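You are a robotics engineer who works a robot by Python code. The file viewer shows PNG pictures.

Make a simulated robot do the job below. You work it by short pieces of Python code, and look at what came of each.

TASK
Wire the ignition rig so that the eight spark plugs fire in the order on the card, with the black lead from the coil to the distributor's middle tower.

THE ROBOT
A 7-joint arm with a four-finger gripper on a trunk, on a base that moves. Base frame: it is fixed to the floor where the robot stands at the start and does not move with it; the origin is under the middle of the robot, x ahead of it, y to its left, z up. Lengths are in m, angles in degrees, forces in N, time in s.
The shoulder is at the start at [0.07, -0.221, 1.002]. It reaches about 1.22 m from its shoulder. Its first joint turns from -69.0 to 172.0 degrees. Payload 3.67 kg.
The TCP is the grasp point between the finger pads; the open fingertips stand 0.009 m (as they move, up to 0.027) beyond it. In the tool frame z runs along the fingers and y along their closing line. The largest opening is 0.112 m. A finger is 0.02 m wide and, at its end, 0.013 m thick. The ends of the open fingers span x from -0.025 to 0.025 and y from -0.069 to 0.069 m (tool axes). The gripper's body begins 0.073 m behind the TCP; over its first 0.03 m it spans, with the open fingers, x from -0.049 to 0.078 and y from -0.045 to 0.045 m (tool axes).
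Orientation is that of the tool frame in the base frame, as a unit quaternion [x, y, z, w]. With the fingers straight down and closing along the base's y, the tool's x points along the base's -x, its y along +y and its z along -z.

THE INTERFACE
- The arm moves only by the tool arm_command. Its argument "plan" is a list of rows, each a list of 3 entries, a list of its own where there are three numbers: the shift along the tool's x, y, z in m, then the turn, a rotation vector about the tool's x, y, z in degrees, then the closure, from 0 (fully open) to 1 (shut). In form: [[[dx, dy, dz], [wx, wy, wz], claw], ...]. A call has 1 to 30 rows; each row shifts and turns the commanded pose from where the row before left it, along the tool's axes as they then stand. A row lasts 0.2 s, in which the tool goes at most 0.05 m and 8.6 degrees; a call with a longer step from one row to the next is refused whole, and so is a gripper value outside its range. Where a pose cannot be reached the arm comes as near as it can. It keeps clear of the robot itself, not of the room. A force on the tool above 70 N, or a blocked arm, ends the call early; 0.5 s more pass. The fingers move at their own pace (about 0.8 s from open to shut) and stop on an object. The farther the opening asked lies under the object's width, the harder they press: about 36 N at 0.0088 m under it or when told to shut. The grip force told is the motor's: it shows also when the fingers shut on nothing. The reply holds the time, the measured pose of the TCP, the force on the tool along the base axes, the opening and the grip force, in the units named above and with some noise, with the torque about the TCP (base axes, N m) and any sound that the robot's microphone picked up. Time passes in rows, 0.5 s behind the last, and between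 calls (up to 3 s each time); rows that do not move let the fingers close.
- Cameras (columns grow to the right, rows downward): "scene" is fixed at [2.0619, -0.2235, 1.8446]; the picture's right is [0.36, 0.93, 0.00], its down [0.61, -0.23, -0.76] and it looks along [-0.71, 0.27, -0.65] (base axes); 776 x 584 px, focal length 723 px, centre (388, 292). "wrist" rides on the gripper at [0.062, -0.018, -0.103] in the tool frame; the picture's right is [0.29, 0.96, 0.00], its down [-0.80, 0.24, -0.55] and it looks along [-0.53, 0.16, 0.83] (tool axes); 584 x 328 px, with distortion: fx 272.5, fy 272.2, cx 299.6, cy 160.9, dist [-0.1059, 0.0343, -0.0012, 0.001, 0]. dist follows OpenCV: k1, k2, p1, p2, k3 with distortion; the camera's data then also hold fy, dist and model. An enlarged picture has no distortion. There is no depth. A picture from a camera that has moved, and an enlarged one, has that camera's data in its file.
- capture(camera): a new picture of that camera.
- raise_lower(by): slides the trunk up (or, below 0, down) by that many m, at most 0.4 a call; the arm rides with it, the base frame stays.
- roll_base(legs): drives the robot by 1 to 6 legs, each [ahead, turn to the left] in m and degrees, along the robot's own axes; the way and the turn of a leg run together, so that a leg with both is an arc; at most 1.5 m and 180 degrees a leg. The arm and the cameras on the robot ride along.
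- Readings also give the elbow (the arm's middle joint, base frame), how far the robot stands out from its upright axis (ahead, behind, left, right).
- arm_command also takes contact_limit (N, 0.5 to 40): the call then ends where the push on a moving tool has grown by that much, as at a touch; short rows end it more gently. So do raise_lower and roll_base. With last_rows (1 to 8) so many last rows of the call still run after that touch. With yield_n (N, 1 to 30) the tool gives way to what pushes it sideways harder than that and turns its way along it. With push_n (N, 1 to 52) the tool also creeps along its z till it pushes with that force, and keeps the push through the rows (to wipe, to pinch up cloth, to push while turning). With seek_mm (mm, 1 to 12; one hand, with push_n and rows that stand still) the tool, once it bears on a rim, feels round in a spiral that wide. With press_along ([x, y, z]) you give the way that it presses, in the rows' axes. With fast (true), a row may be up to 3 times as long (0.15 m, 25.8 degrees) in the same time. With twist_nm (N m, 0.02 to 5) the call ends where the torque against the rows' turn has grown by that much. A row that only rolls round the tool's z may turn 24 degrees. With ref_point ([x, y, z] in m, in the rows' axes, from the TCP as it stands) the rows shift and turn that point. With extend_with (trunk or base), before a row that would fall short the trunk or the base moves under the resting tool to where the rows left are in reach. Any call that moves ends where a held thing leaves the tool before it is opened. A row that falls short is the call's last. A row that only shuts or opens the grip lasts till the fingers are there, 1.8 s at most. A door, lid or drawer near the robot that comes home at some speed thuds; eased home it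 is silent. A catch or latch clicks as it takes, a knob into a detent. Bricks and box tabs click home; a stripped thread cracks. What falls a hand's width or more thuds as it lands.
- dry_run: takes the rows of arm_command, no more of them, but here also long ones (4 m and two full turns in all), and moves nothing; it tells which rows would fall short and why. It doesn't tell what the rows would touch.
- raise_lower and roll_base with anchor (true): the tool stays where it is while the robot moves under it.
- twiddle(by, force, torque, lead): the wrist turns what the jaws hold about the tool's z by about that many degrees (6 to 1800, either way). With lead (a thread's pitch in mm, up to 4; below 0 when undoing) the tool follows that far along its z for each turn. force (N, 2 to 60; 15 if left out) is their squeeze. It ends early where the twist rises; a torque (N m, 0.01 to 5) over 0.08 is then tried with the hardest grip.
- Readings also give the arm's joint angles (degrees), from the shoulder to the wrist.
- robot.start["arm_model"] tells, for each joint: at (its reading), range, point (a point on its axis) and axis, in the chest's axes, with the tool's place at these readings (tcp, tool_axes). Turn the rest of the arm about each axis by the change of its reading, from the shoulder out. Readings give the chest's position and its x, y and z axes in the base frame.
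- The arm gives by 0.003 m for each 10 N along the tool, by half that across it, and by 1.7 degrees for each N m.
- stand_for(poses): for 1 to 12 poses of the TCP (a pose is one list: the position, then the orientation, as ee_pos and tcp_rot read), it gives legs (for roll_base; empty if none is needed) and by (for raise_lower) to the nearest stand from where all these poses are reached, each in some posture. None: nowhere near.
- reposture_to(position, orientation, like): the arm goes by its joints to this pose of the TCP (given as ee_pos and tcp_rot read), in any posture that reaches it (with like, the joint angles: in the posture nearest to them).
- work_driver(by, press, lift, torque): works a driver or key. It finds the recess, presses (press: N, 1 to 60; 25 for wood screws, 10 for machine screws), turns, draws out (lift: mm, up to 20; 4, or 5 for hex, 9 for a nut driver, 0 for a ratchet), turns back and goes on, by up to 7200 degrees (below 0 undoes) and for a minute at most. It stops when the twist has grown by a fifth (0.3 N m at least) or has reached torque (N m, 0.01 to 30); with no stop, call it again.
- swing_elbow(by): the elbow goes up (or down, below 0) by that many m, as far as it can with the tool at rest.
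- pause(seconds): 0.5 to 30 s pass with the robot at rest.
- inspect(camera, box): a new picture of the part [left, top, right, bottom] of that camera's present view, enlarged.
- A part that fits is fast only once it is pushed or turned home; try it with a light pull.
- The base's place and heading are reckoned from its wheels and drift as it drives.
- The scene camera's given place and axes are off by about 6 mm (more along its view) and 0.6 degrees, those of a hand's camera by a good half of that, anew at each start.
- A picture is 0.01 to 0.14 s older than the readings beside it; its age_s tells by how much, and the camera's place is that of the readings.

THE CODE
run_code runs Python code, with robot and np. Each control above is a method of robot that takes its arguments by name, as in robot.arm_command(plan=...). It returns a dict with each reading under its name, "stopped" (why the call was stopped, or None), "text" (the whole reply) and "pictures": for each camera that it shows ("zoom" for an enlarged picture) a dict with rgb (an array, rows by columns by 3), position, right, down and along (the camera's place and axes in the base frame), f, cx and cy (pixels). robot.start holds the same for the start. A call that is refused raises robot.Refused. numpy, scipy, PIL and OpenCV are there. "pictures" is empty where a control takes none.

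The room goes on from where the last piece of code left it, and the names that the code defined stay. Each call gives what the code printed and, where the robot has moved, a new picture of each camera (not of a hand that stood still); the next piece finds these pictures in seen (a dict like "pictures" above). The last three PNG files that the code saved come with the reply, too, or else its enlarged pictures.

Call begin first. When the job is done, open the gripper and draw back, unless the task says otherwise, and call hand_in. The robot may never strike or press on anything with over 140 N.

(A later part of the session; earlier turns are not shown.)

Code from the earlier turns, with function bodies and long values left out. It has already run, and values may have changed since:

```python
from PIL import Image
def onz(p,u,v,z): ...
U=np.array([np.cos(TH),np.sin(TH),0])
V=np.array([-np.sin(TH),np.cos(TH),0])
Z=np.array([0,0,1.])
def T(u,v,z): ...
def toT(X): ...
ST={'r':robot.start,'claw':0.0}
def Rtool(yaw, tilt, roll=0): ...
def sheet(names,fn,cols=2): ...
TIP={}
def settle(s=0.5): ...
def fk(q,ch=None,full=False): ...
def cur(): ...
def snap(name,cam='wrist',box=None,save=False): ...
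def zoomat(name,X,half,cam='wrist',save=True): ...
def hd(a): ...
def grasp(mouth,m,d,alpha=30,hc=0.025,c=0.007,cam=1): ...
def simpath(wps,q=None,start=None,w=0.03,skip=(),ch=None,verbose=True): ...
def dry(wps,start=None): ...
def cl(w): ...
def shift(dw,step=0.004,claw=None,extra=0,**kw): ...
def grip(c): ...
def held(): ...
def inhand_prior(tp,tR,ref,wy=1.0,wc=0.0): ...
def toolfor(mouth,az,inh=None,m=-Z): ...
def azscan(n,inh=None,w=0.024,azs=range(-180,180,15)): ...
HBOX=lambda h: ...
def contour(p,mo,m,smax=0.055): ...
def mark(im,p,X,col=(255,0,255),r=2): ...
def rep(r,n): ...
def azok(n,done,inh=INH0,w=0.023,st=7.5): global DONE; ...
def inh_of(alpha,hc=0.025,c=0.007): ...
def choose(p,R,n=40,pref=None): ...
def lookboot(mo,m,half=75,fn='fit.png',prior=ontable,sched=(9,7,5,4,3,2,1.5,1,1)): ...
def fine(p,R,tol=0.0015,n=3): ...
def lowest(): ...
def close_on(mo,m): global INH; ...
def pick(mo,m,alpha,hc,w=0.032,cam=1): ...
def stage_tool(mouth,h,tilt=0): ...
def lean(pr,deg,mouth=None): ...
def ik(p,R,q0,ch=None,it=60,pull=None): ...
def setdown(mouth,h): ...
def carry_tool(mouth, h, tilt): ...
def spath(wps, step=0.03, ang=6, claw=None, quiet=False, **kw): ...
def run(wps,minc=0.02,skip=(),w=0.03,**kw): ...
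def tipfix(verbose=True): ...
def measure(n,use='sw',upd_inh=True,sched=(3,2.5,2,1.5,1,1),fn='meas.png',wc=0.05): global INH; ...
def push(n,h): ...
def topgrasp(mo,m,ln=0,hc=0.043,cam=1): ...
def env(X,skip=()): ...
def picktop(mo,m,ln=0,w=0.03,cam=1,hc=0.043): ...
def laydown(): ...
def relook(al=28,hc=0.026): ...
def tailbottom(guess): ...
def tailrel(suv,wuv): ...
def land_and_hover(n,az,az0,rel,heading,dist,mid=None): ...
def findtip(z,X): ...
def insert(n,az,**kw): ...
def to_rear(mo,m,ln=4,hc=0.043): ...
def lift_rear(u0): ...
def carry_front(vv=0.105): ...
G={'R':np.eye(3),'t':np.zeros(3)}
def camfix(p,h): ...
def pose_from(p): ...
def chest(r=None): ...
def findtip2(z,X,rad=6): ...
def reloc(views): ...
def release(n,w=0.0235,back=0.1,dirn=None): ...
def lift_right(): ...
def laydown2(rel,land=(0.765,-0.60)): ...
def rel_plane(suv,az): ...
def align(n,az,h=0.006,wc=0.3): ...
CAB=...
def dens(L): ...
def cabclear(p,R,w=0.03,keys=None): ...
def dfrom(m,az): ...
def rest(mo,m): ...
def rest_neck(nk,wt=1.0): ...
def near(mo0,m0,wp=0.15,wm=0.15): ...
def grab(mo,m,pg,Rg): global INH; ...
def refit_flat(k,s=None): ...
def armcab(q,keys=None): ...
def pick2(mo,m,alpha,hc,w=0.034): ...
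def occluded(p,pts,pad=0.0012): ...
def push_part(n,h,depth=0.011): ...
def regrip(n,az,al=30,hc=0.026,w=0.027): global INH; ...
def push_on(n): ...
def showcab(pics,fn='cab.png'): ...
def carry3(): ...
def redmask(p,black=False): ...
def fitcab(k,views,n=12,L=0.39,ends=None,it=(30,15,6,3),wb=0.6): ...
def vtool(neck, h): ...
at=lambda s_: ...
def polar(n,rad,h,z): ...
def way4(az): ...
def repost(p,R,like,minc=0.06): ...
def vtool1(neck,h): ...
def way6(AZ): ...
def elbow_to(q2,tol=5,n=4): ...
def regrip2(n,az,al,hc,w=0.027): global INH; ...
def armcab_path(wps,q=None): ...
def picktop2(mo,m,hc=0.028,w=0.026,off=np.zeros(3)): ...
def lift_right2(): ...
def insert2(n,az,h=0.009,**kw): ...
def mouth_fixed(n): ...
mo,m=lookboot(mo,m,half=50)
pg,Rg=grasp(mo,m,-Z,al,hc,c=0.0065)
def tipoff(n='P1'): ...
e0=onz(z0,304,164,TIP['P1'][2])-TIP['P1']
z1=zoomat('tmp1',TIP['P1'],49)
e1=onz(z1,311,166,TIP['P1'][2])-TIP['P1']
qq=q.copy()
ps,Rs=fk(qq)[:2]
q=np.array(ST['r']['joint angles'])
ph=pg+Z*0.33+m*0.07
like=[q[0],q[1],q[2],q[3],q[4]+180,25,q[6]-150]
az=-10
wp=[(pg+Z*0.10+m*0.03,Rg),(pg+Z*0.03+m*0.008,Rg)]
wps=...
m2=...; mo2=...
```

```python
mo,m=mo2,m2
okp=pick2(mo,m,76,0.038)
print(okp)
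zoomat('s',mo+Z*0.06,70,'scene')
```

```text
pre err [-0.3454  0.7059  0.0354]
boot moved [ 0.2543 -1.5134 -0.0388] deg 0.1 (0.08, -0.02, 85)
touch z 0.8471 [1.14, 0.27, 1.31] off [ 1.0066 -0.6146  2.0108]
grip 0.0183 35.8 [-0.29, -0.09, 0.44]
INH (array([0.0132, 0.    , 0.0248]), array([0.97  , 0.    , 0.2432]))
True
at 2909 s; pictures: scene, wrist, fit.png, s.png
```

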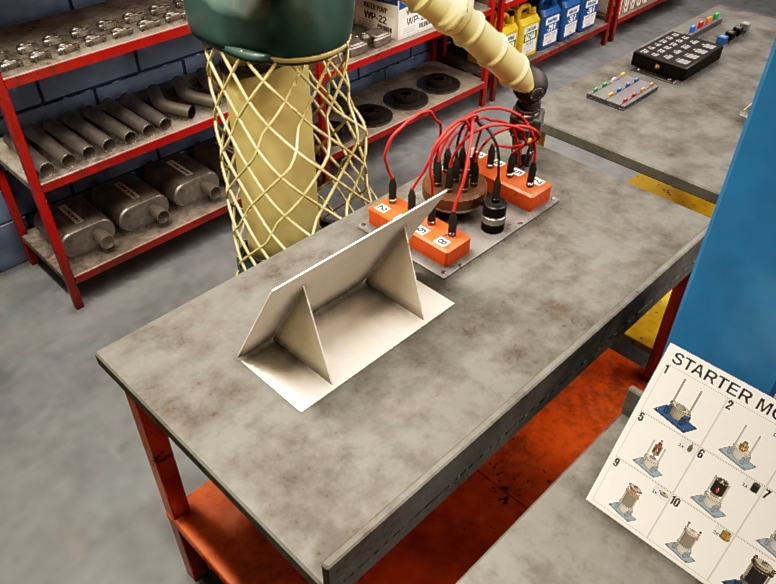

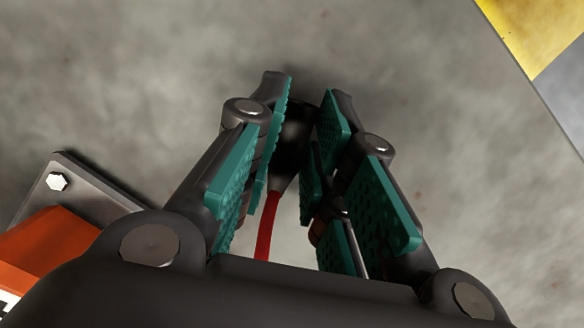

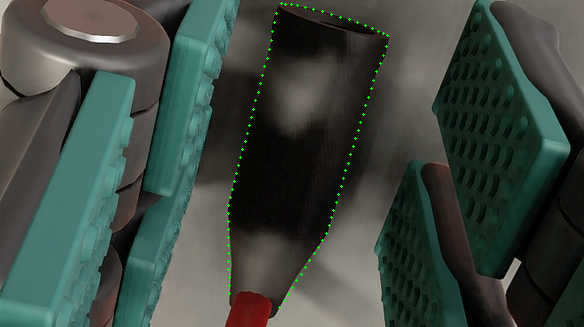

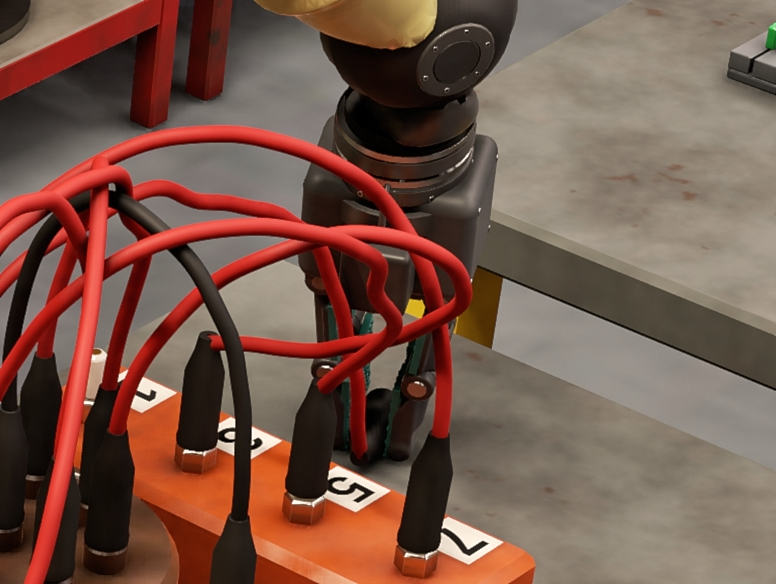

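```python
grip(cl(0.026));settle(0.5)
for i in range(8):
    r=shift(-Z*0.001,step=0.001,extra=3);F=r['mean force'][2];print('z %.4f F %.1f'%(lowest(),F),end=' | ')
    if F>2.5: break
mo2,m2=lookboot(mo,m,half=90,sched=(4,3,2,1.5,1,1))
if np.linalg.norm(mo2-mo)<0.004:
    mo,m=mo2,m2
    print(close_on(mo,m),lowest())
```

```text
z 0.8467 F 0.1 | z 0.8466 F 2.5 | z 0.8461 F 3.1 | boot [0.8231 0.4414 0.852 ] heading 115.7 mz 0.00 (0.11, -0.03, 76) moved mm [ 1.5298  0.4293 -0.0083]
grip 0.018 35.1 [-0.72, 0.07, 0.98]
INH (array([0.0123, 0.    , 0.0239]), array([0.9705, 0.    , 0.241 ]))
True 0.8458669853231909
at 2915 s; pictures: scene, wrist, fit.png
```

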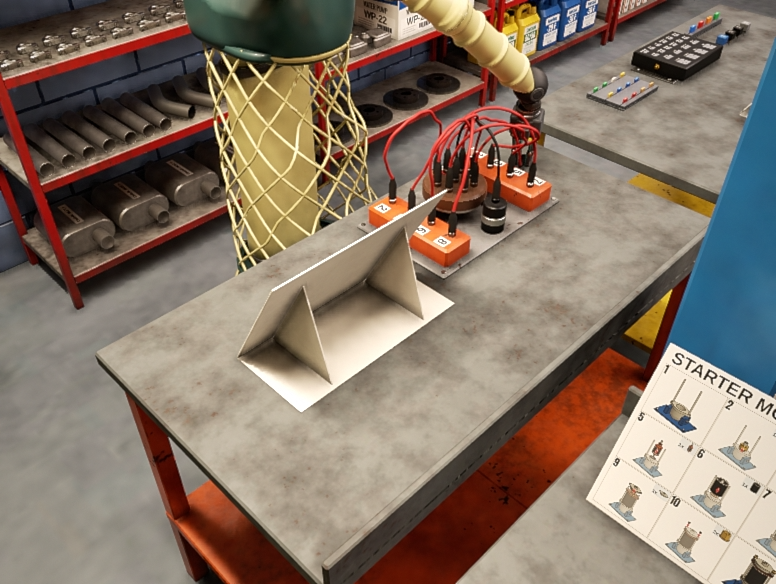

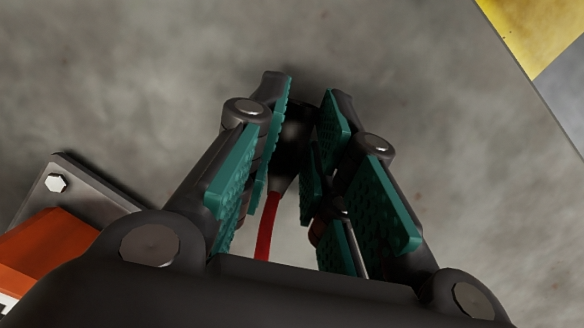

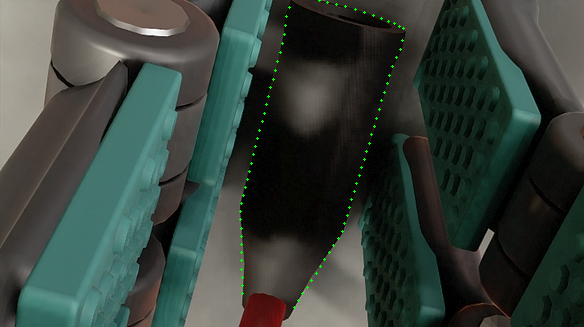

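```python
wps=[carry_tool(T(0.822,0.44,0.868),115.7,2),carry_tool(T(0.81,0.43,0.895),120,10),carry_tool(T(0.785,0.39,0.94),135+az*0.3,35)]
r=run(wps,minc=0.012,w=0.02,step=0.007,ang=3,contact_limit=8)
settle(0.6);print(ST['r']['opening'],ST['r']['mean force'])
snap('s2','scene',[360,30,700,285],save=True)
```

```text
sim True [119. -18.  36.  96. 110.  47. -38.] (0.0201, 'table')
every row is in reach
t 2921.0 T [0.7876 0.3857 0.9671] F [0.6, 0.0, 0.0] op 0.0186 gf 35.0 q [115.4, -13.0, 40.1, 96.1, 103.1, 53.0, -35.8] stop None []
   err mm [ 1.5 -1.7  0.3] elbow [0.66 0.14 1.54] lean [0.0003, 0.0]
0.0186 [-0.54, 0.18, -0.12]
at 2922 s; pictures: scene, wrist, s2.png
```

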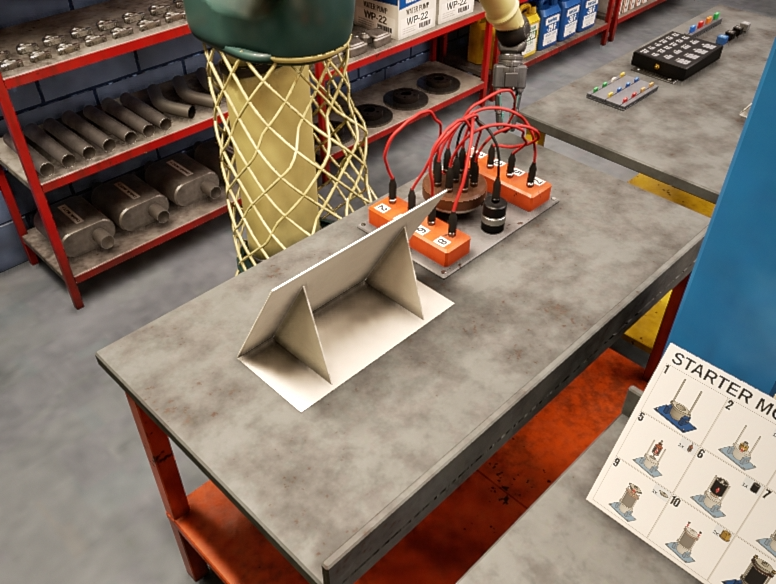

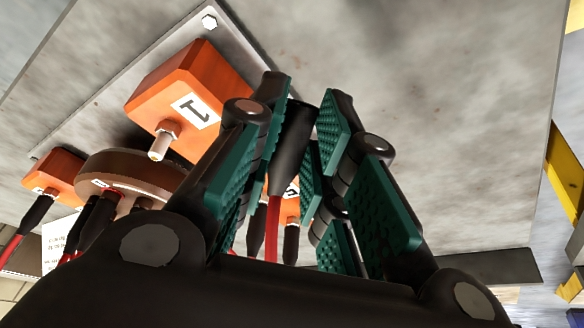

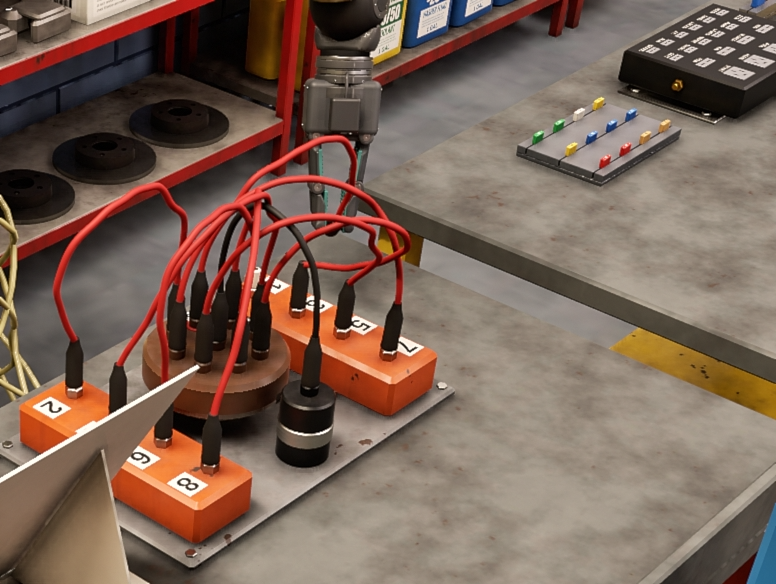

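```python
wps=[carry_tool(T(0.775,0.32,0.975),160+az*0.7,65),toolfor(TIP['P1']+Z*0.035,az),toolfor(TIP['P1']+Z*0.018,az)]
r=run(wps,minc=0.015,w=0.02,skip=('P1',),step=0.007,ang=3,contact_limit=8)
settle(0.8);print(ST['r']['opening'],ST['r']['mean force'])
print('kin',toT(held()[0]-TIP['P1'])*1000)
a,b=measure('P1',upd_inh=False,wc=0.3)
snap('s2','scene',[330,30,670,285],save=True)
```

```text
sim True [111. -23.  23. 119.  42.  92.  -4.] (0.0374, 'bankL')
every row is in reach
t 2930.5 T [0.7632 0.2638 0.9734] F [-1.0, 0.0, -0.8] op 0.0186 gf 35.7 q [106.0, -13.6, 29.1, 119.0, 35.7, 99.5, -13.1] stop None []
   err mm [ 0.   0.7 -0.3] elbow [0.68 0.15 1.46] lean [0.0002, 0.0]
0.0186 [-0.04, 0.17, -0.36]
kin [ 0.2638  0.6192 17.8399]
tipfix [] dx [0. 0. 0.] res -1.00
inhand [12.3  1.  24. ] alpha 77.6 by 0.031 (0.2, -0.02, 33)
mouth-tip (u,v,z) mm [ 0.6  1.5 17.8] axis [-0.021  0.037 -0.999]
at 2932 s; pictures: scene, wrist, meas.png, s2.png
```

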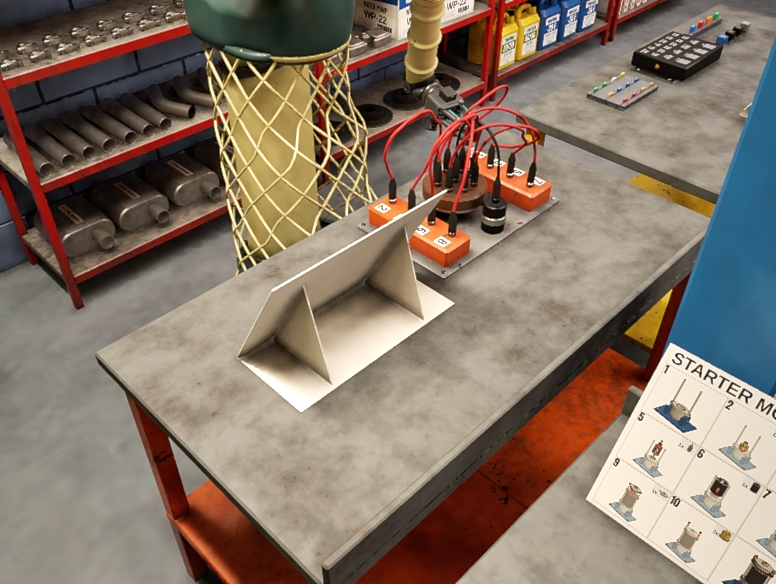

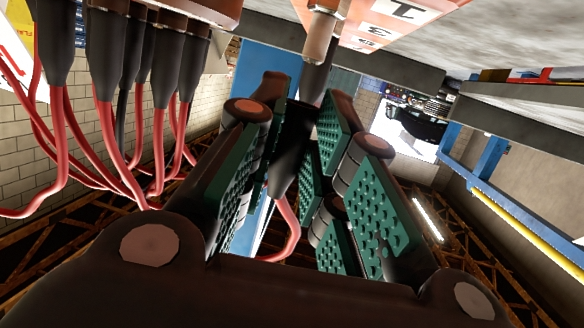

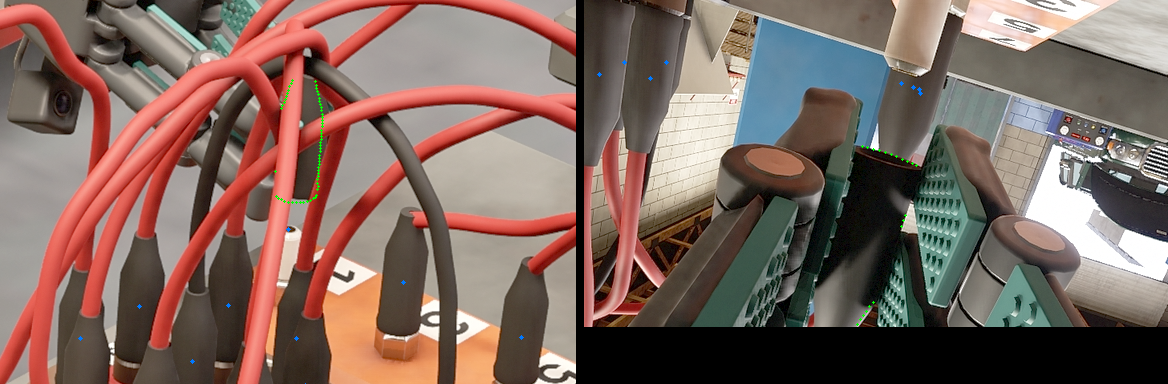

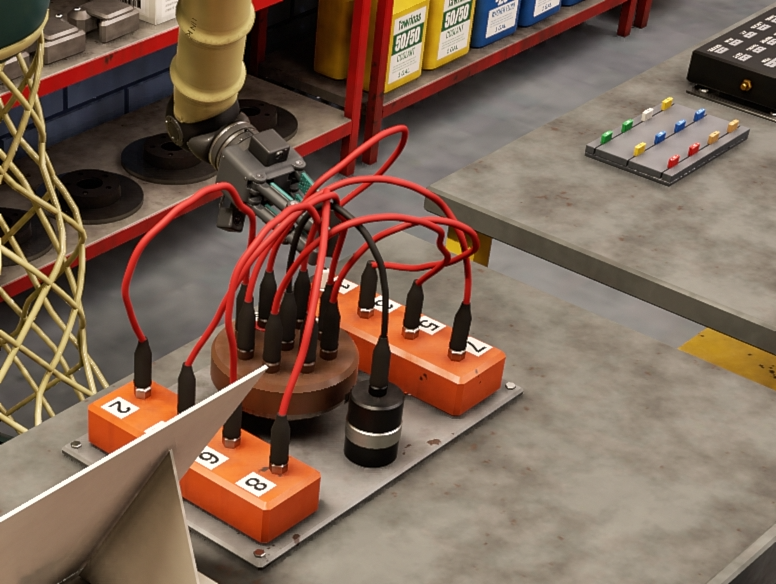

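```python
h=align('P1',az,h=0.006)
print('h',h)
w=zoomat('w',TIP['P1']+Z*0.003,70)
s=zoomat('s',TIP['P1']+Z*0.008,28,'scene')
```

```text
tipfix [] dx [0. 0. 0.] res -1.00
inhand [12.2 -0.1 18. ] alpha 91.2 by -0.024 (0.06, 0.0, 48)
mouth-tip (u,v,z) mm [-6.2  2.7  7.2] axis [-0.26   0.025 -0.965]
h None
at 2935 s; pictures: scene, wrist, meas.png, w.png, s.png
```

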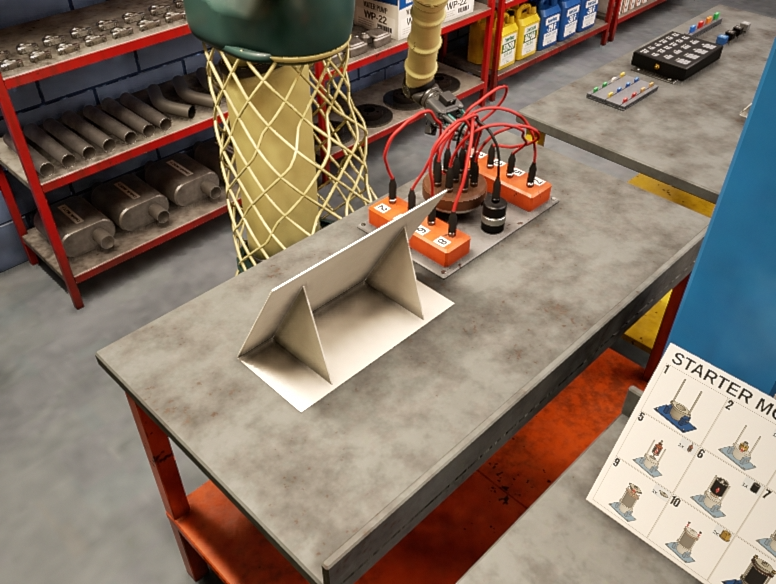

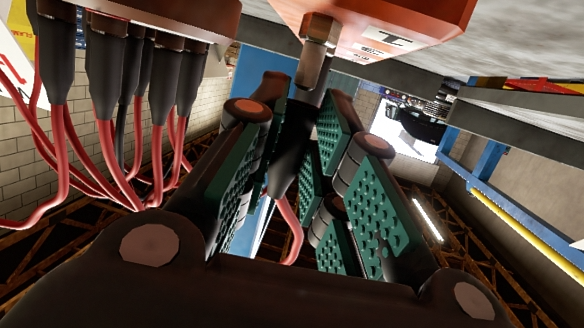

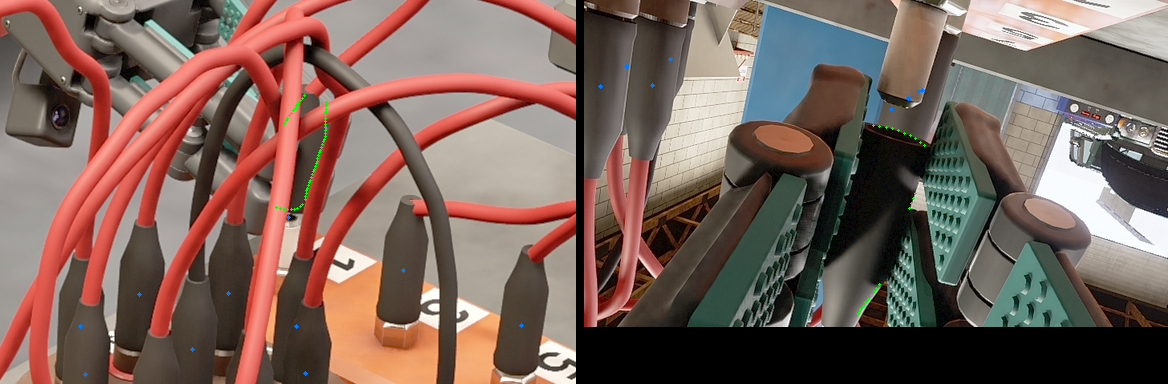

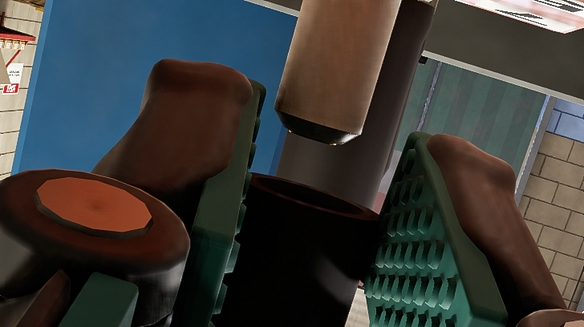

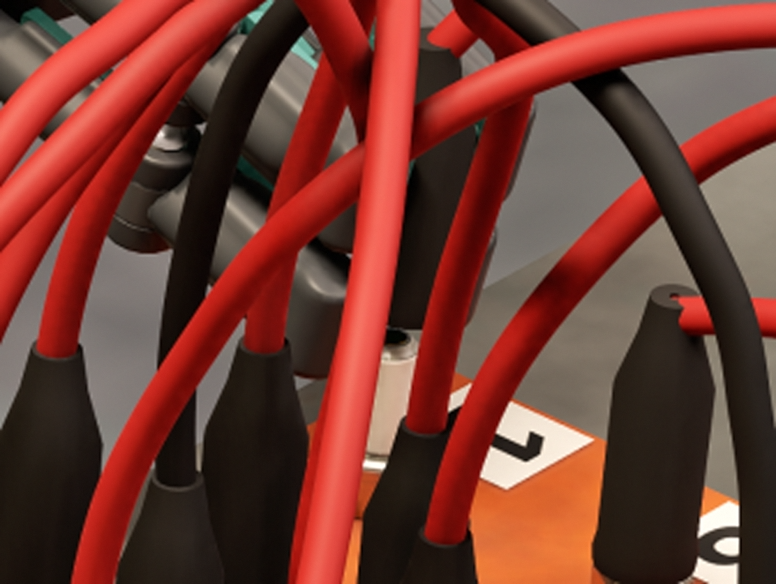

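```python
print('plug dia from z1', 45/z1['f']*((TIP['P1']-z1['position'])@z1['along'])*1000)
mo_h,m_h=held();print('kin',toT(mo_h-TIP['P1'])*1000,toT(m_h))
def circ(c,r,n=40): return np.array([c+r*(U*np.cos(t)+V*np.sin(t)) for t in np.linspace(0,2*np.pi,n,endpoint=False)])
ims=[]
for p in (s,w):
    im=np.clip(255*(p['rgb']/255.)**0.6,0,255).astype(np.uint8).copy()
    mark(im,p,contour(p,mo_h,m_h)[0],(0,255,0),1);mark(im,p,circ(TIP['P1']-Z*0.002,0.006),(0,120,255),1);mark(im,p,circ(TIP['P1']-Z*0.022,0.006),(0,120,255),1)
    ims.append(im)
sheet(ims,'ov.png')
```

```text
plug dia from z1 11.289833262364192
kin [-0.5474  1.8423  5.7382] [ 0.0007  0.0034 -1.    ]
at 2935 s; pictures: ov.png
```

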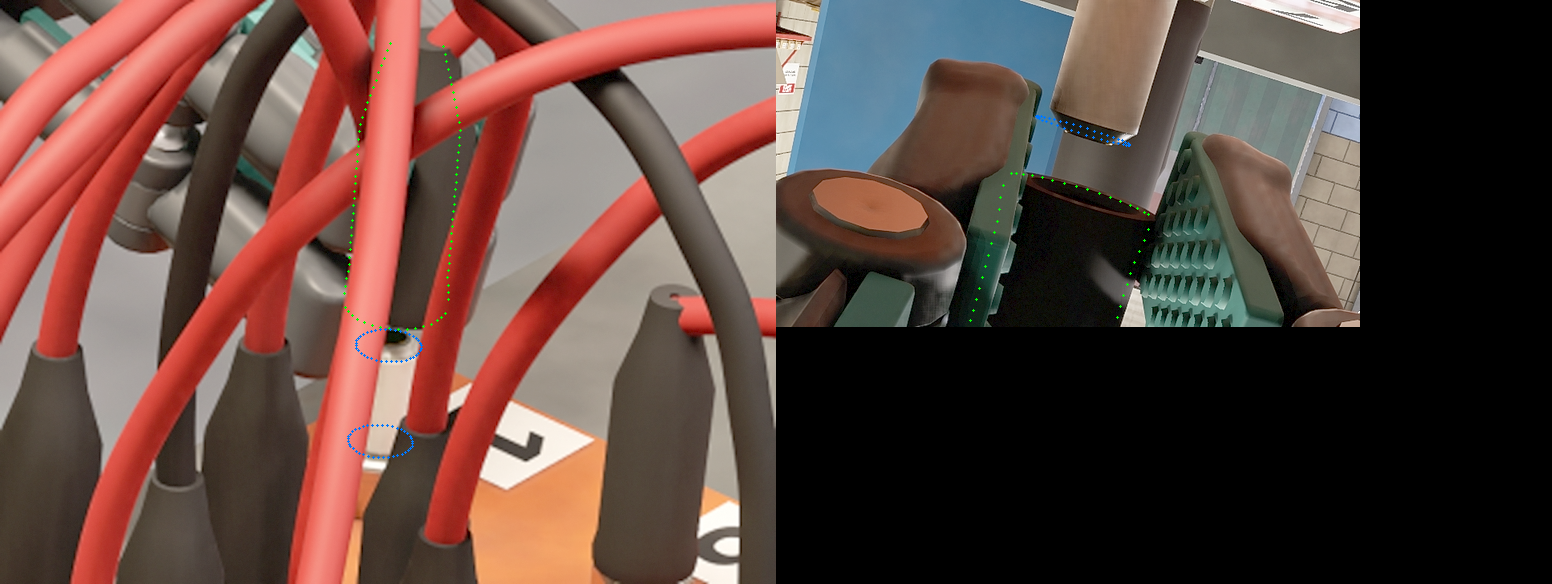

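```python
w2=zoomat('w2',TIP['P1']+Z*0.004+V*0.001,49,save=False)
im=np.clip(255*(w2['rgb']/255.)**0.45,0,255).astype(np.uint8)
Image.fromarray(im).resize((1168,654),Image.BICUBIC).save('w2b.png')
print(w2['f'],w2['rgb'].shape)
```

```text
1586.5 (327, 584, 3)
at 2935 s; pictures: w2b.png
```

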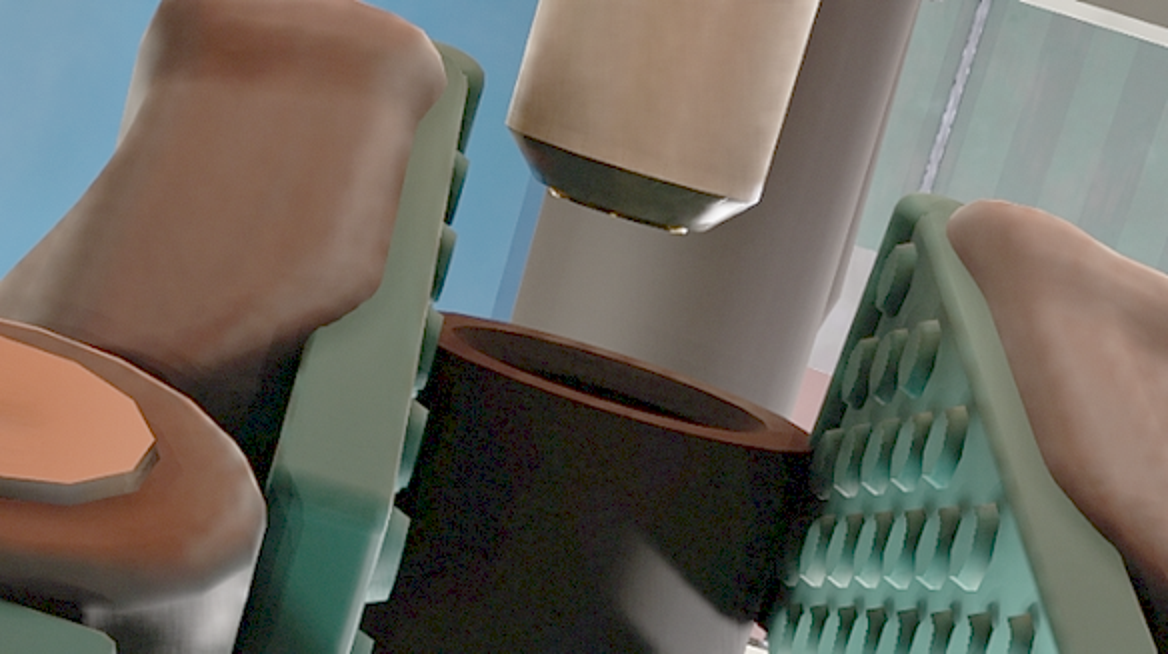

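```python
shift(-V*0.0014-Z*0.002,step=0.001,extra=3);settle(0.6)
print('kin',toT(held()[0]-TIP['P1'])*1000)
w2=zoomat('w2',TIP['P1']+Z*0.003+V*0.001,49,save=False)
im=np.clip(255*(w2['rgb']/255.)**0.45,0,255).astype(np.uint8)
Image.fromarray(im).resize((1168,654),Image.BICUBIC).save('w2b.png')
s=zoomat('s',TIP['P1']+Z*0.008,28,'scene')
```

```text
kin [ 0.2003 -0.6693  3.722 ]
at 2937 s; pictures: scene, wrist, w2b.png, s.png
```

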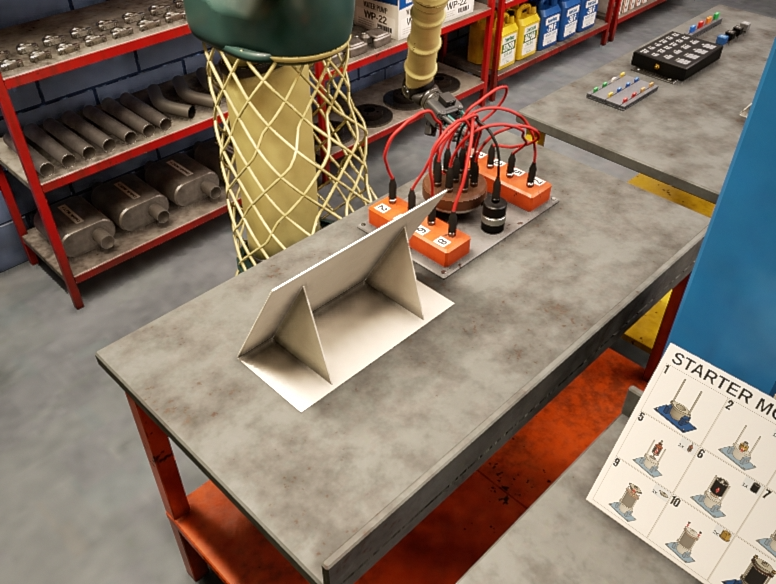

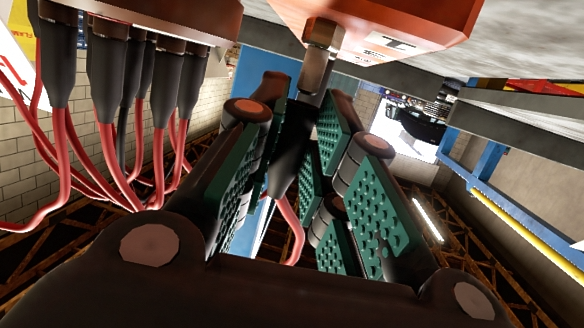

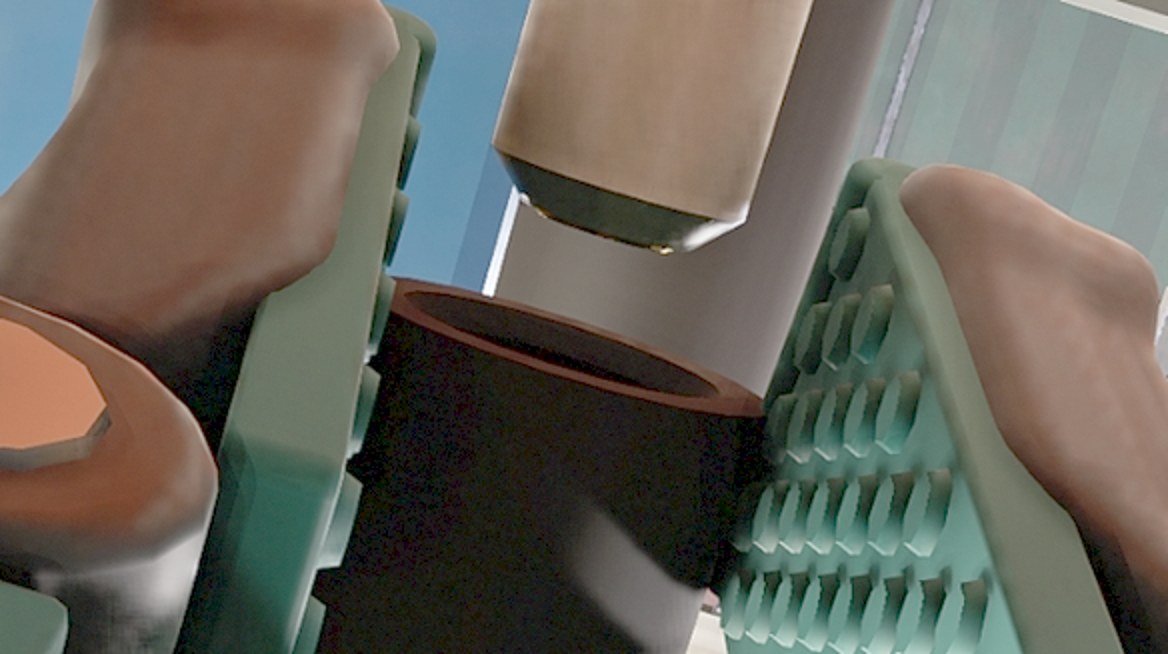

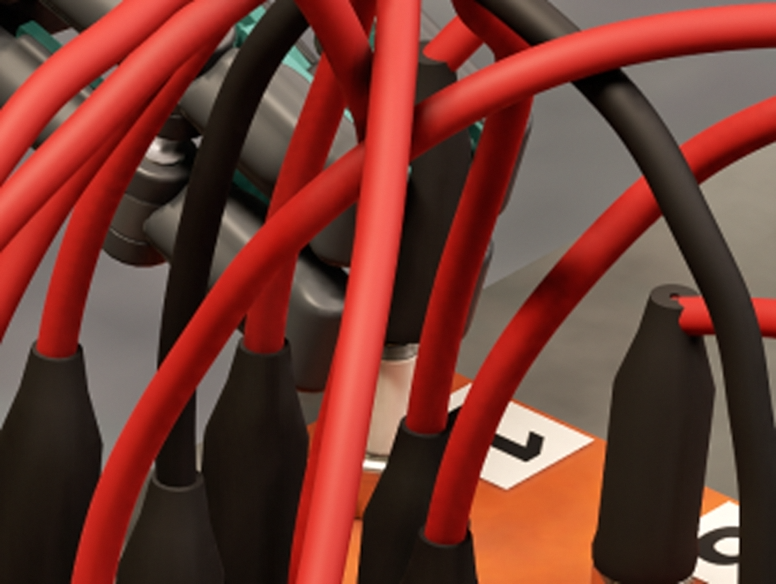

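```python
okk=push_part('P1',0.004,0.013);print(okk)
settle(0.6);print(lowest())
w2=zoomat('w2',TIP['P1']-Z*0.005,90)
s=zoomat('s',TIP['P1']+Z*0.008,28,'scene')
```

```text
mouth-tip [-1.4 -0.  -3.3] F [-0.1 -0.1 -0.6] op 0.0186 []
mouth-tip [-1.2  0.3 -4.1] F [-1.1  0.2  6.8] op 0.0186 []
mouth-tip [-2.2  0.9 -7.6] F [-1.9  0.3 -0.7] op 0.0186 ["stopped in row 4: the force on the tool changed by as much as was asked; the commanded pose now lies on the row's line, as far along as the tool got"]
mouth-tip [ -1.7   0.3 -10.5] F [-1.7  1.8  3.7] op 0.0186 []
mouth-tip [ -2.4   0.3 -12.1] F [-0.3  0.4  2.9] op 0.0186 []
mouth-tip [ -2.8  -0.6 -13.5] F [1.4 1.5 2.7] op 0.0186 []
True
0.9128873752660684
at 2947 s; pictures: scene, wrist, w2.png, s.png
```

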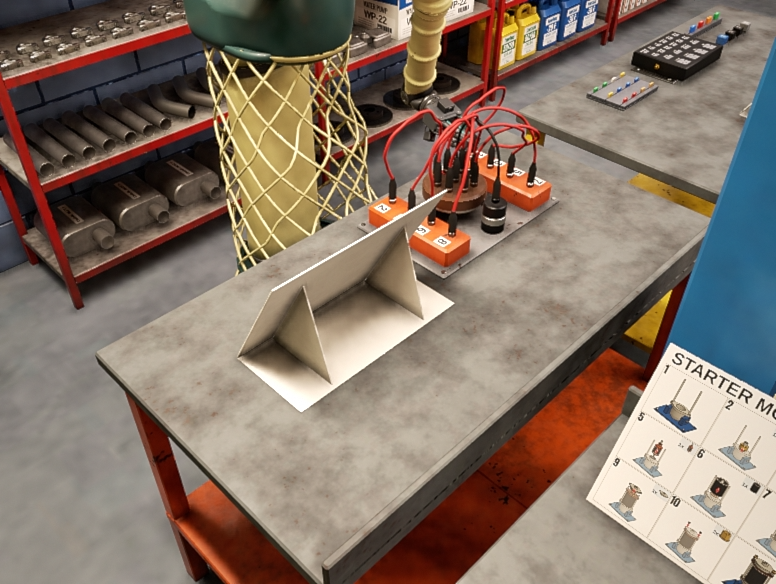

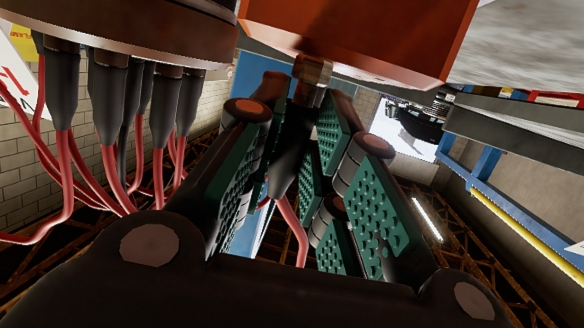

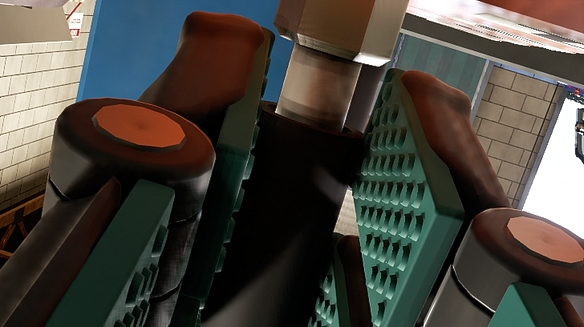

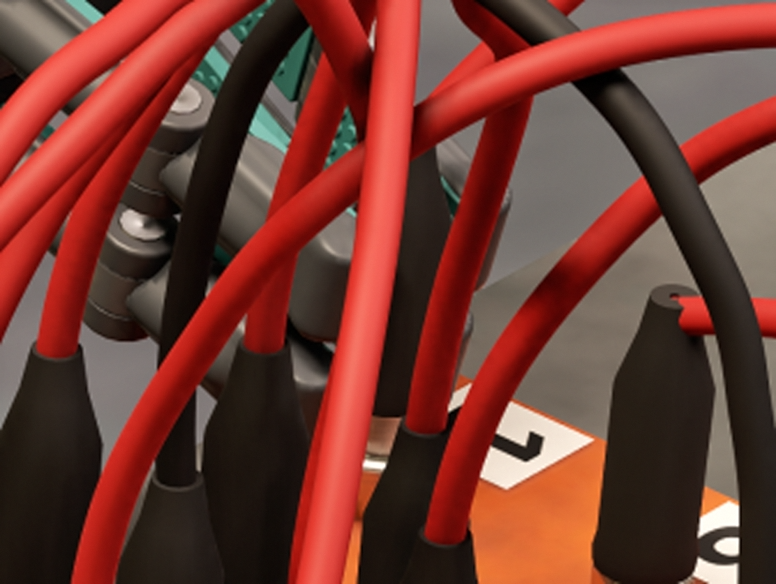

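```python
p_,R_=grasp(held()[0],-Z,hd(az),45,0.033,c=0.008);print(dry([(p_,R_)]),cabclear(p_,R_,0.027,[k for k in CAB if k!='T1']))
okk=regrip2('P1',az,45,0.033);print(okk)
a,b=measure('P1',use='w',upd_inh=False,wc=0.1)
s=zoomat('s',TIP['P1']+Z*0.008,28,'scene')
```

```text
every row is in reach
True {'T4': 0.053, 'T5': 0.175, 'C': 0.137, 'T3': 0.116, 'T6': 0.114, 'T2': 0.093, 'T7': 0.168, 'T8': 0.138}
t 2953.2 T [0.7572 0.2642 0.954 ] F [0.0, 0.0, 0.5] op 0.0269 gf 0.0 q [111.3, -2.5, 36.2, 120.9, 45.2, 69.4, -27.2] stop None []
   err mm [ 0.9  1.3 -0.7] elbow [0.69 0.05 1.52] lean [0.0002, -0.0001]
[-1.7009 -0.9264 -0.6955]
grip 0.0184 [-1.73, 1.41, 0.27]
True
tipfix [] dx [0. 0. 0.] res -1.00
inhand [ 2.8  0.6 34.7] alpha 46.2 by 0.022 (0.09, -0.04, 27)
mouth-tip (u,v,z) mm [-5.7 -0.4 -9.9] axis [-0.02   0.027 -0.999]
at 2959 s; pictures: scene, wrist, meas.png, s.png
```

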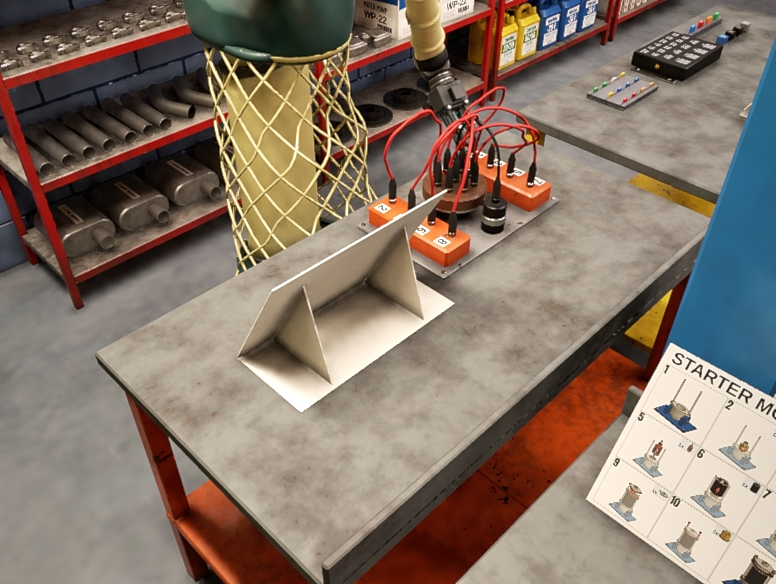

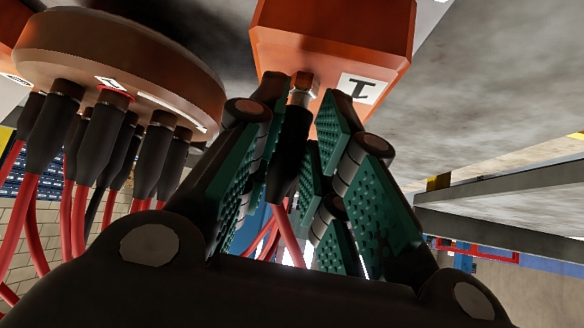

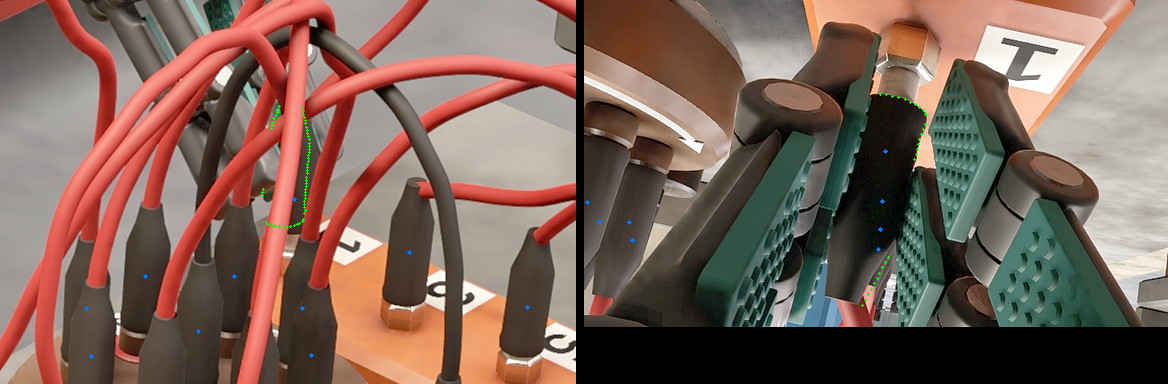

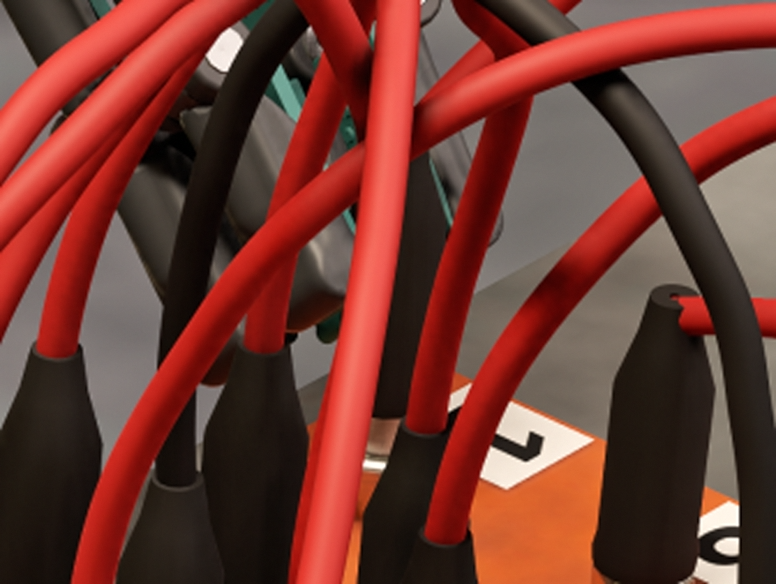

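```python
sn=push_on('P1');print('snap',sn);print('lowest',lowest())
w2=zoomat('w2',TIP['P1']-Z*0.012,90)
s=zoomat('s',TIP['P1']+Z*0.008,28,'scene')
```

```text
mouth-tip [ -2.6  -0.8 -14.6] F [-2.3  1.9  2.4] op 0.0184 []
mouth-tip [ -3.3  -0.2 -16.2] F [-2.8 -1.8  2.9] op 0.0184 []
mouth-tip [ -3.4  -1.  -17.1] F [-1.8  0.4  6.5] op 0.0184 []
mouth-tip [ -4.7  -1.3 -18.6] F [-0.3 -0.4  8.1] op 0.0184 []
mouth-tip [ -3.1  -1.  -20.4] F [-3.4 -0.9  9.8] op 0.0184 []
mouth-tip [ -3.4  -0.7 -20.5] F [-1.7  0.1 13. ] op 0.0184 []
mouth-tip [ -3.5  -0.9 -24.1] F [ 1.3  0.8 10.1] op 0.0184 ['heard: snap']
snap True
lowest 0.9110689149312622
at 2969 s; pictures: scene, wrist, w2.png, s.png
```

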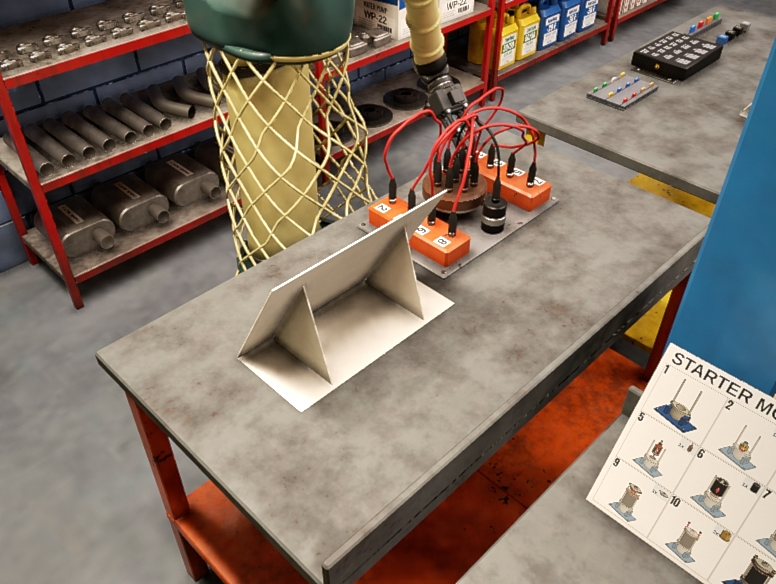

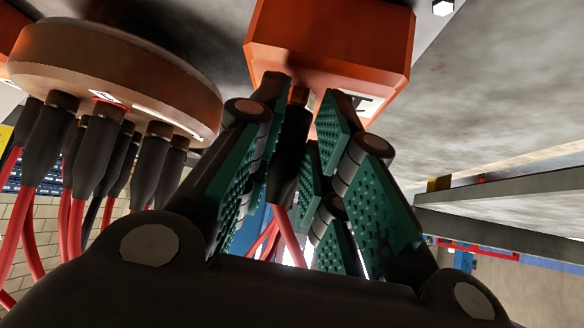

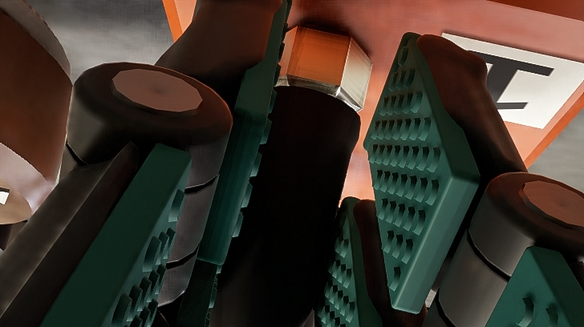

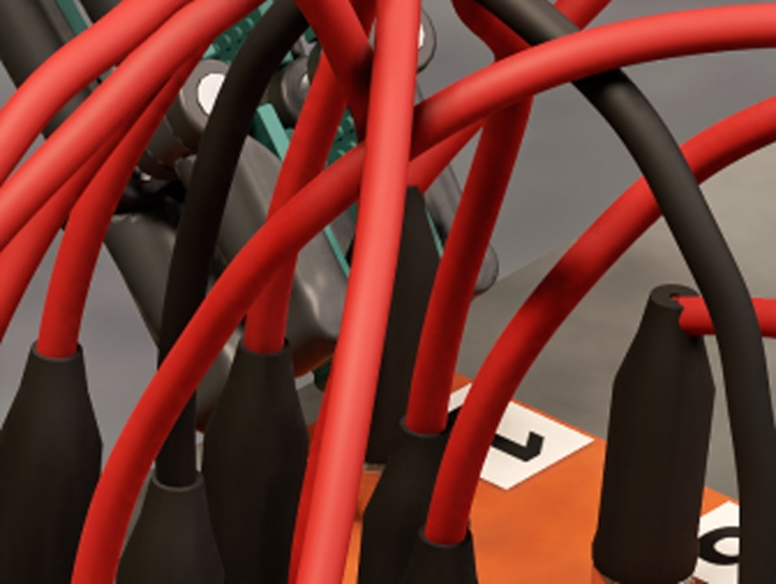

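```python
dv=-hd(az)*0.75+Z*0.66;dv/=np.linalg.norm(dv)
p,R=cur();print(dry([(p+dv*0.11,R)]))
okk=release('P1',w=0.03,back=0.11,dirn=dv);print(okk)
settle(1)
snap('s2','scene',[360,70,620,265],save=True)
```

```text
every row is in reach
True
pull test mouth-tip [ -2.3   0.6 -23. ] F [ 0.9  1.2 -4.2] op 0.0184 []
mouth-tip [ -3.2  -0.3 -22.3] F [-0.8 -1.1 -1. ] op 0.0184 []
mouth-tip [-29.8   2.6  -0. ] F [-0.5  0.1  0.7] op 0.0296 []
True
at 2983 s; pictures: scene, wrist, s2.png
```

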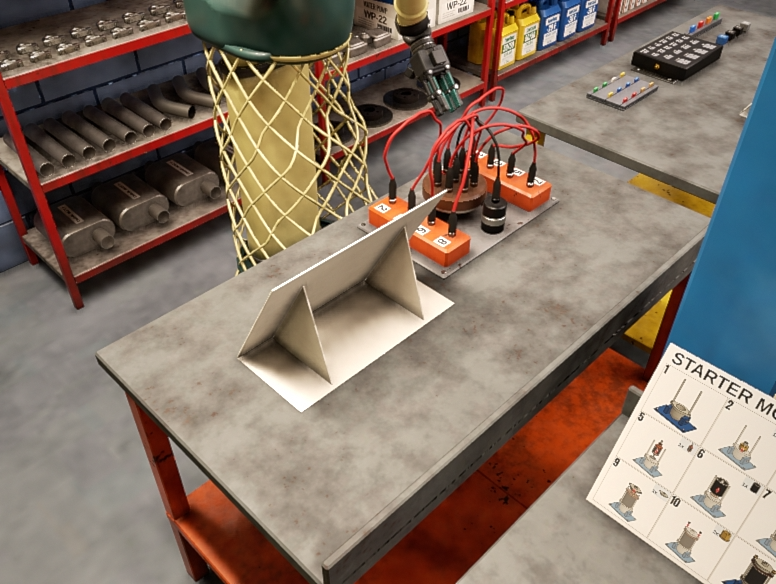

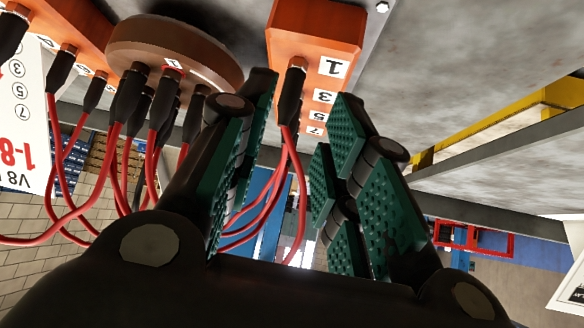

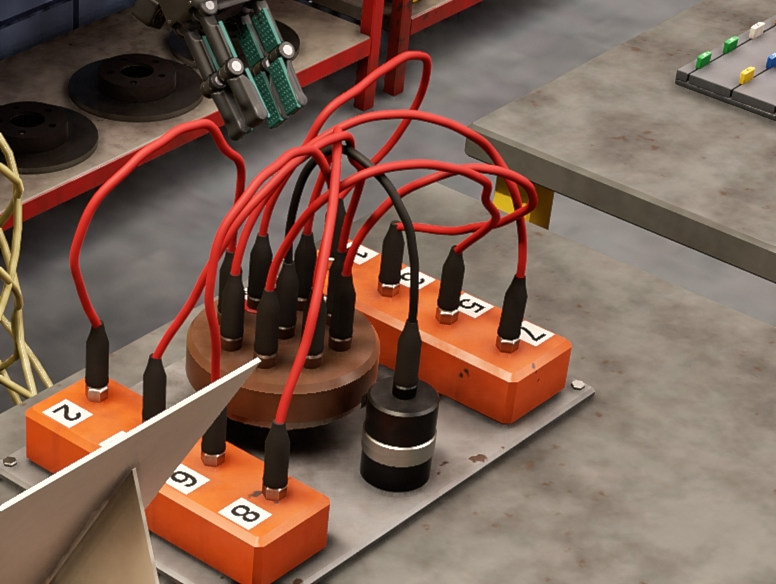

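```python
CAB['T1']=[(0.807,0.133,0.996),(0.805,0.14,1.05),(0.81,0.18,1.10),(0.82,0.25,1.12),(0.825,0.31,1.10),(0.81,0.31,1.05),(0.795,0.28,1.0),(0.783,0.26,0.972)]
wps=[(T(0.64,0.22,1.08),Rtool(-10,30)),(T(0.64,0.13,1.08),Rtool(0,25))]
print(armcab_path(wps))
r=run(wps,step=0.015,ang=5,w=0.112);grip(0.0);settle(1)
f1=snap('f1','wrist')
f2=zoomat('f2',TIP['C']+Z*0.0,110,save=False)
f3=zoomat('f3',TIP['C']+Z*0.06,230,save=False)
sheet([np.rot90(x['rgb'],2).copy() for x in (f1,f2,f3)],'front.png')
```

```text
[(0.098, 'T1'), (0.115, 'T8')]
sim True [130.  23.  35. 144.  56.  52. -52.] (0.1054, 'P1')
would fall short: row 2 (row 2: joint 4 at its end (1 is at the shoulder); short by 0.007 m and 1.0 degrees; the last pose is in reach with the trunk moved by -0.2 m; with extend_with the robot looks for a place from which the rows are in reach)
NOT MOVED
at 2986 s; pictures: scene, wrist, front.png
```

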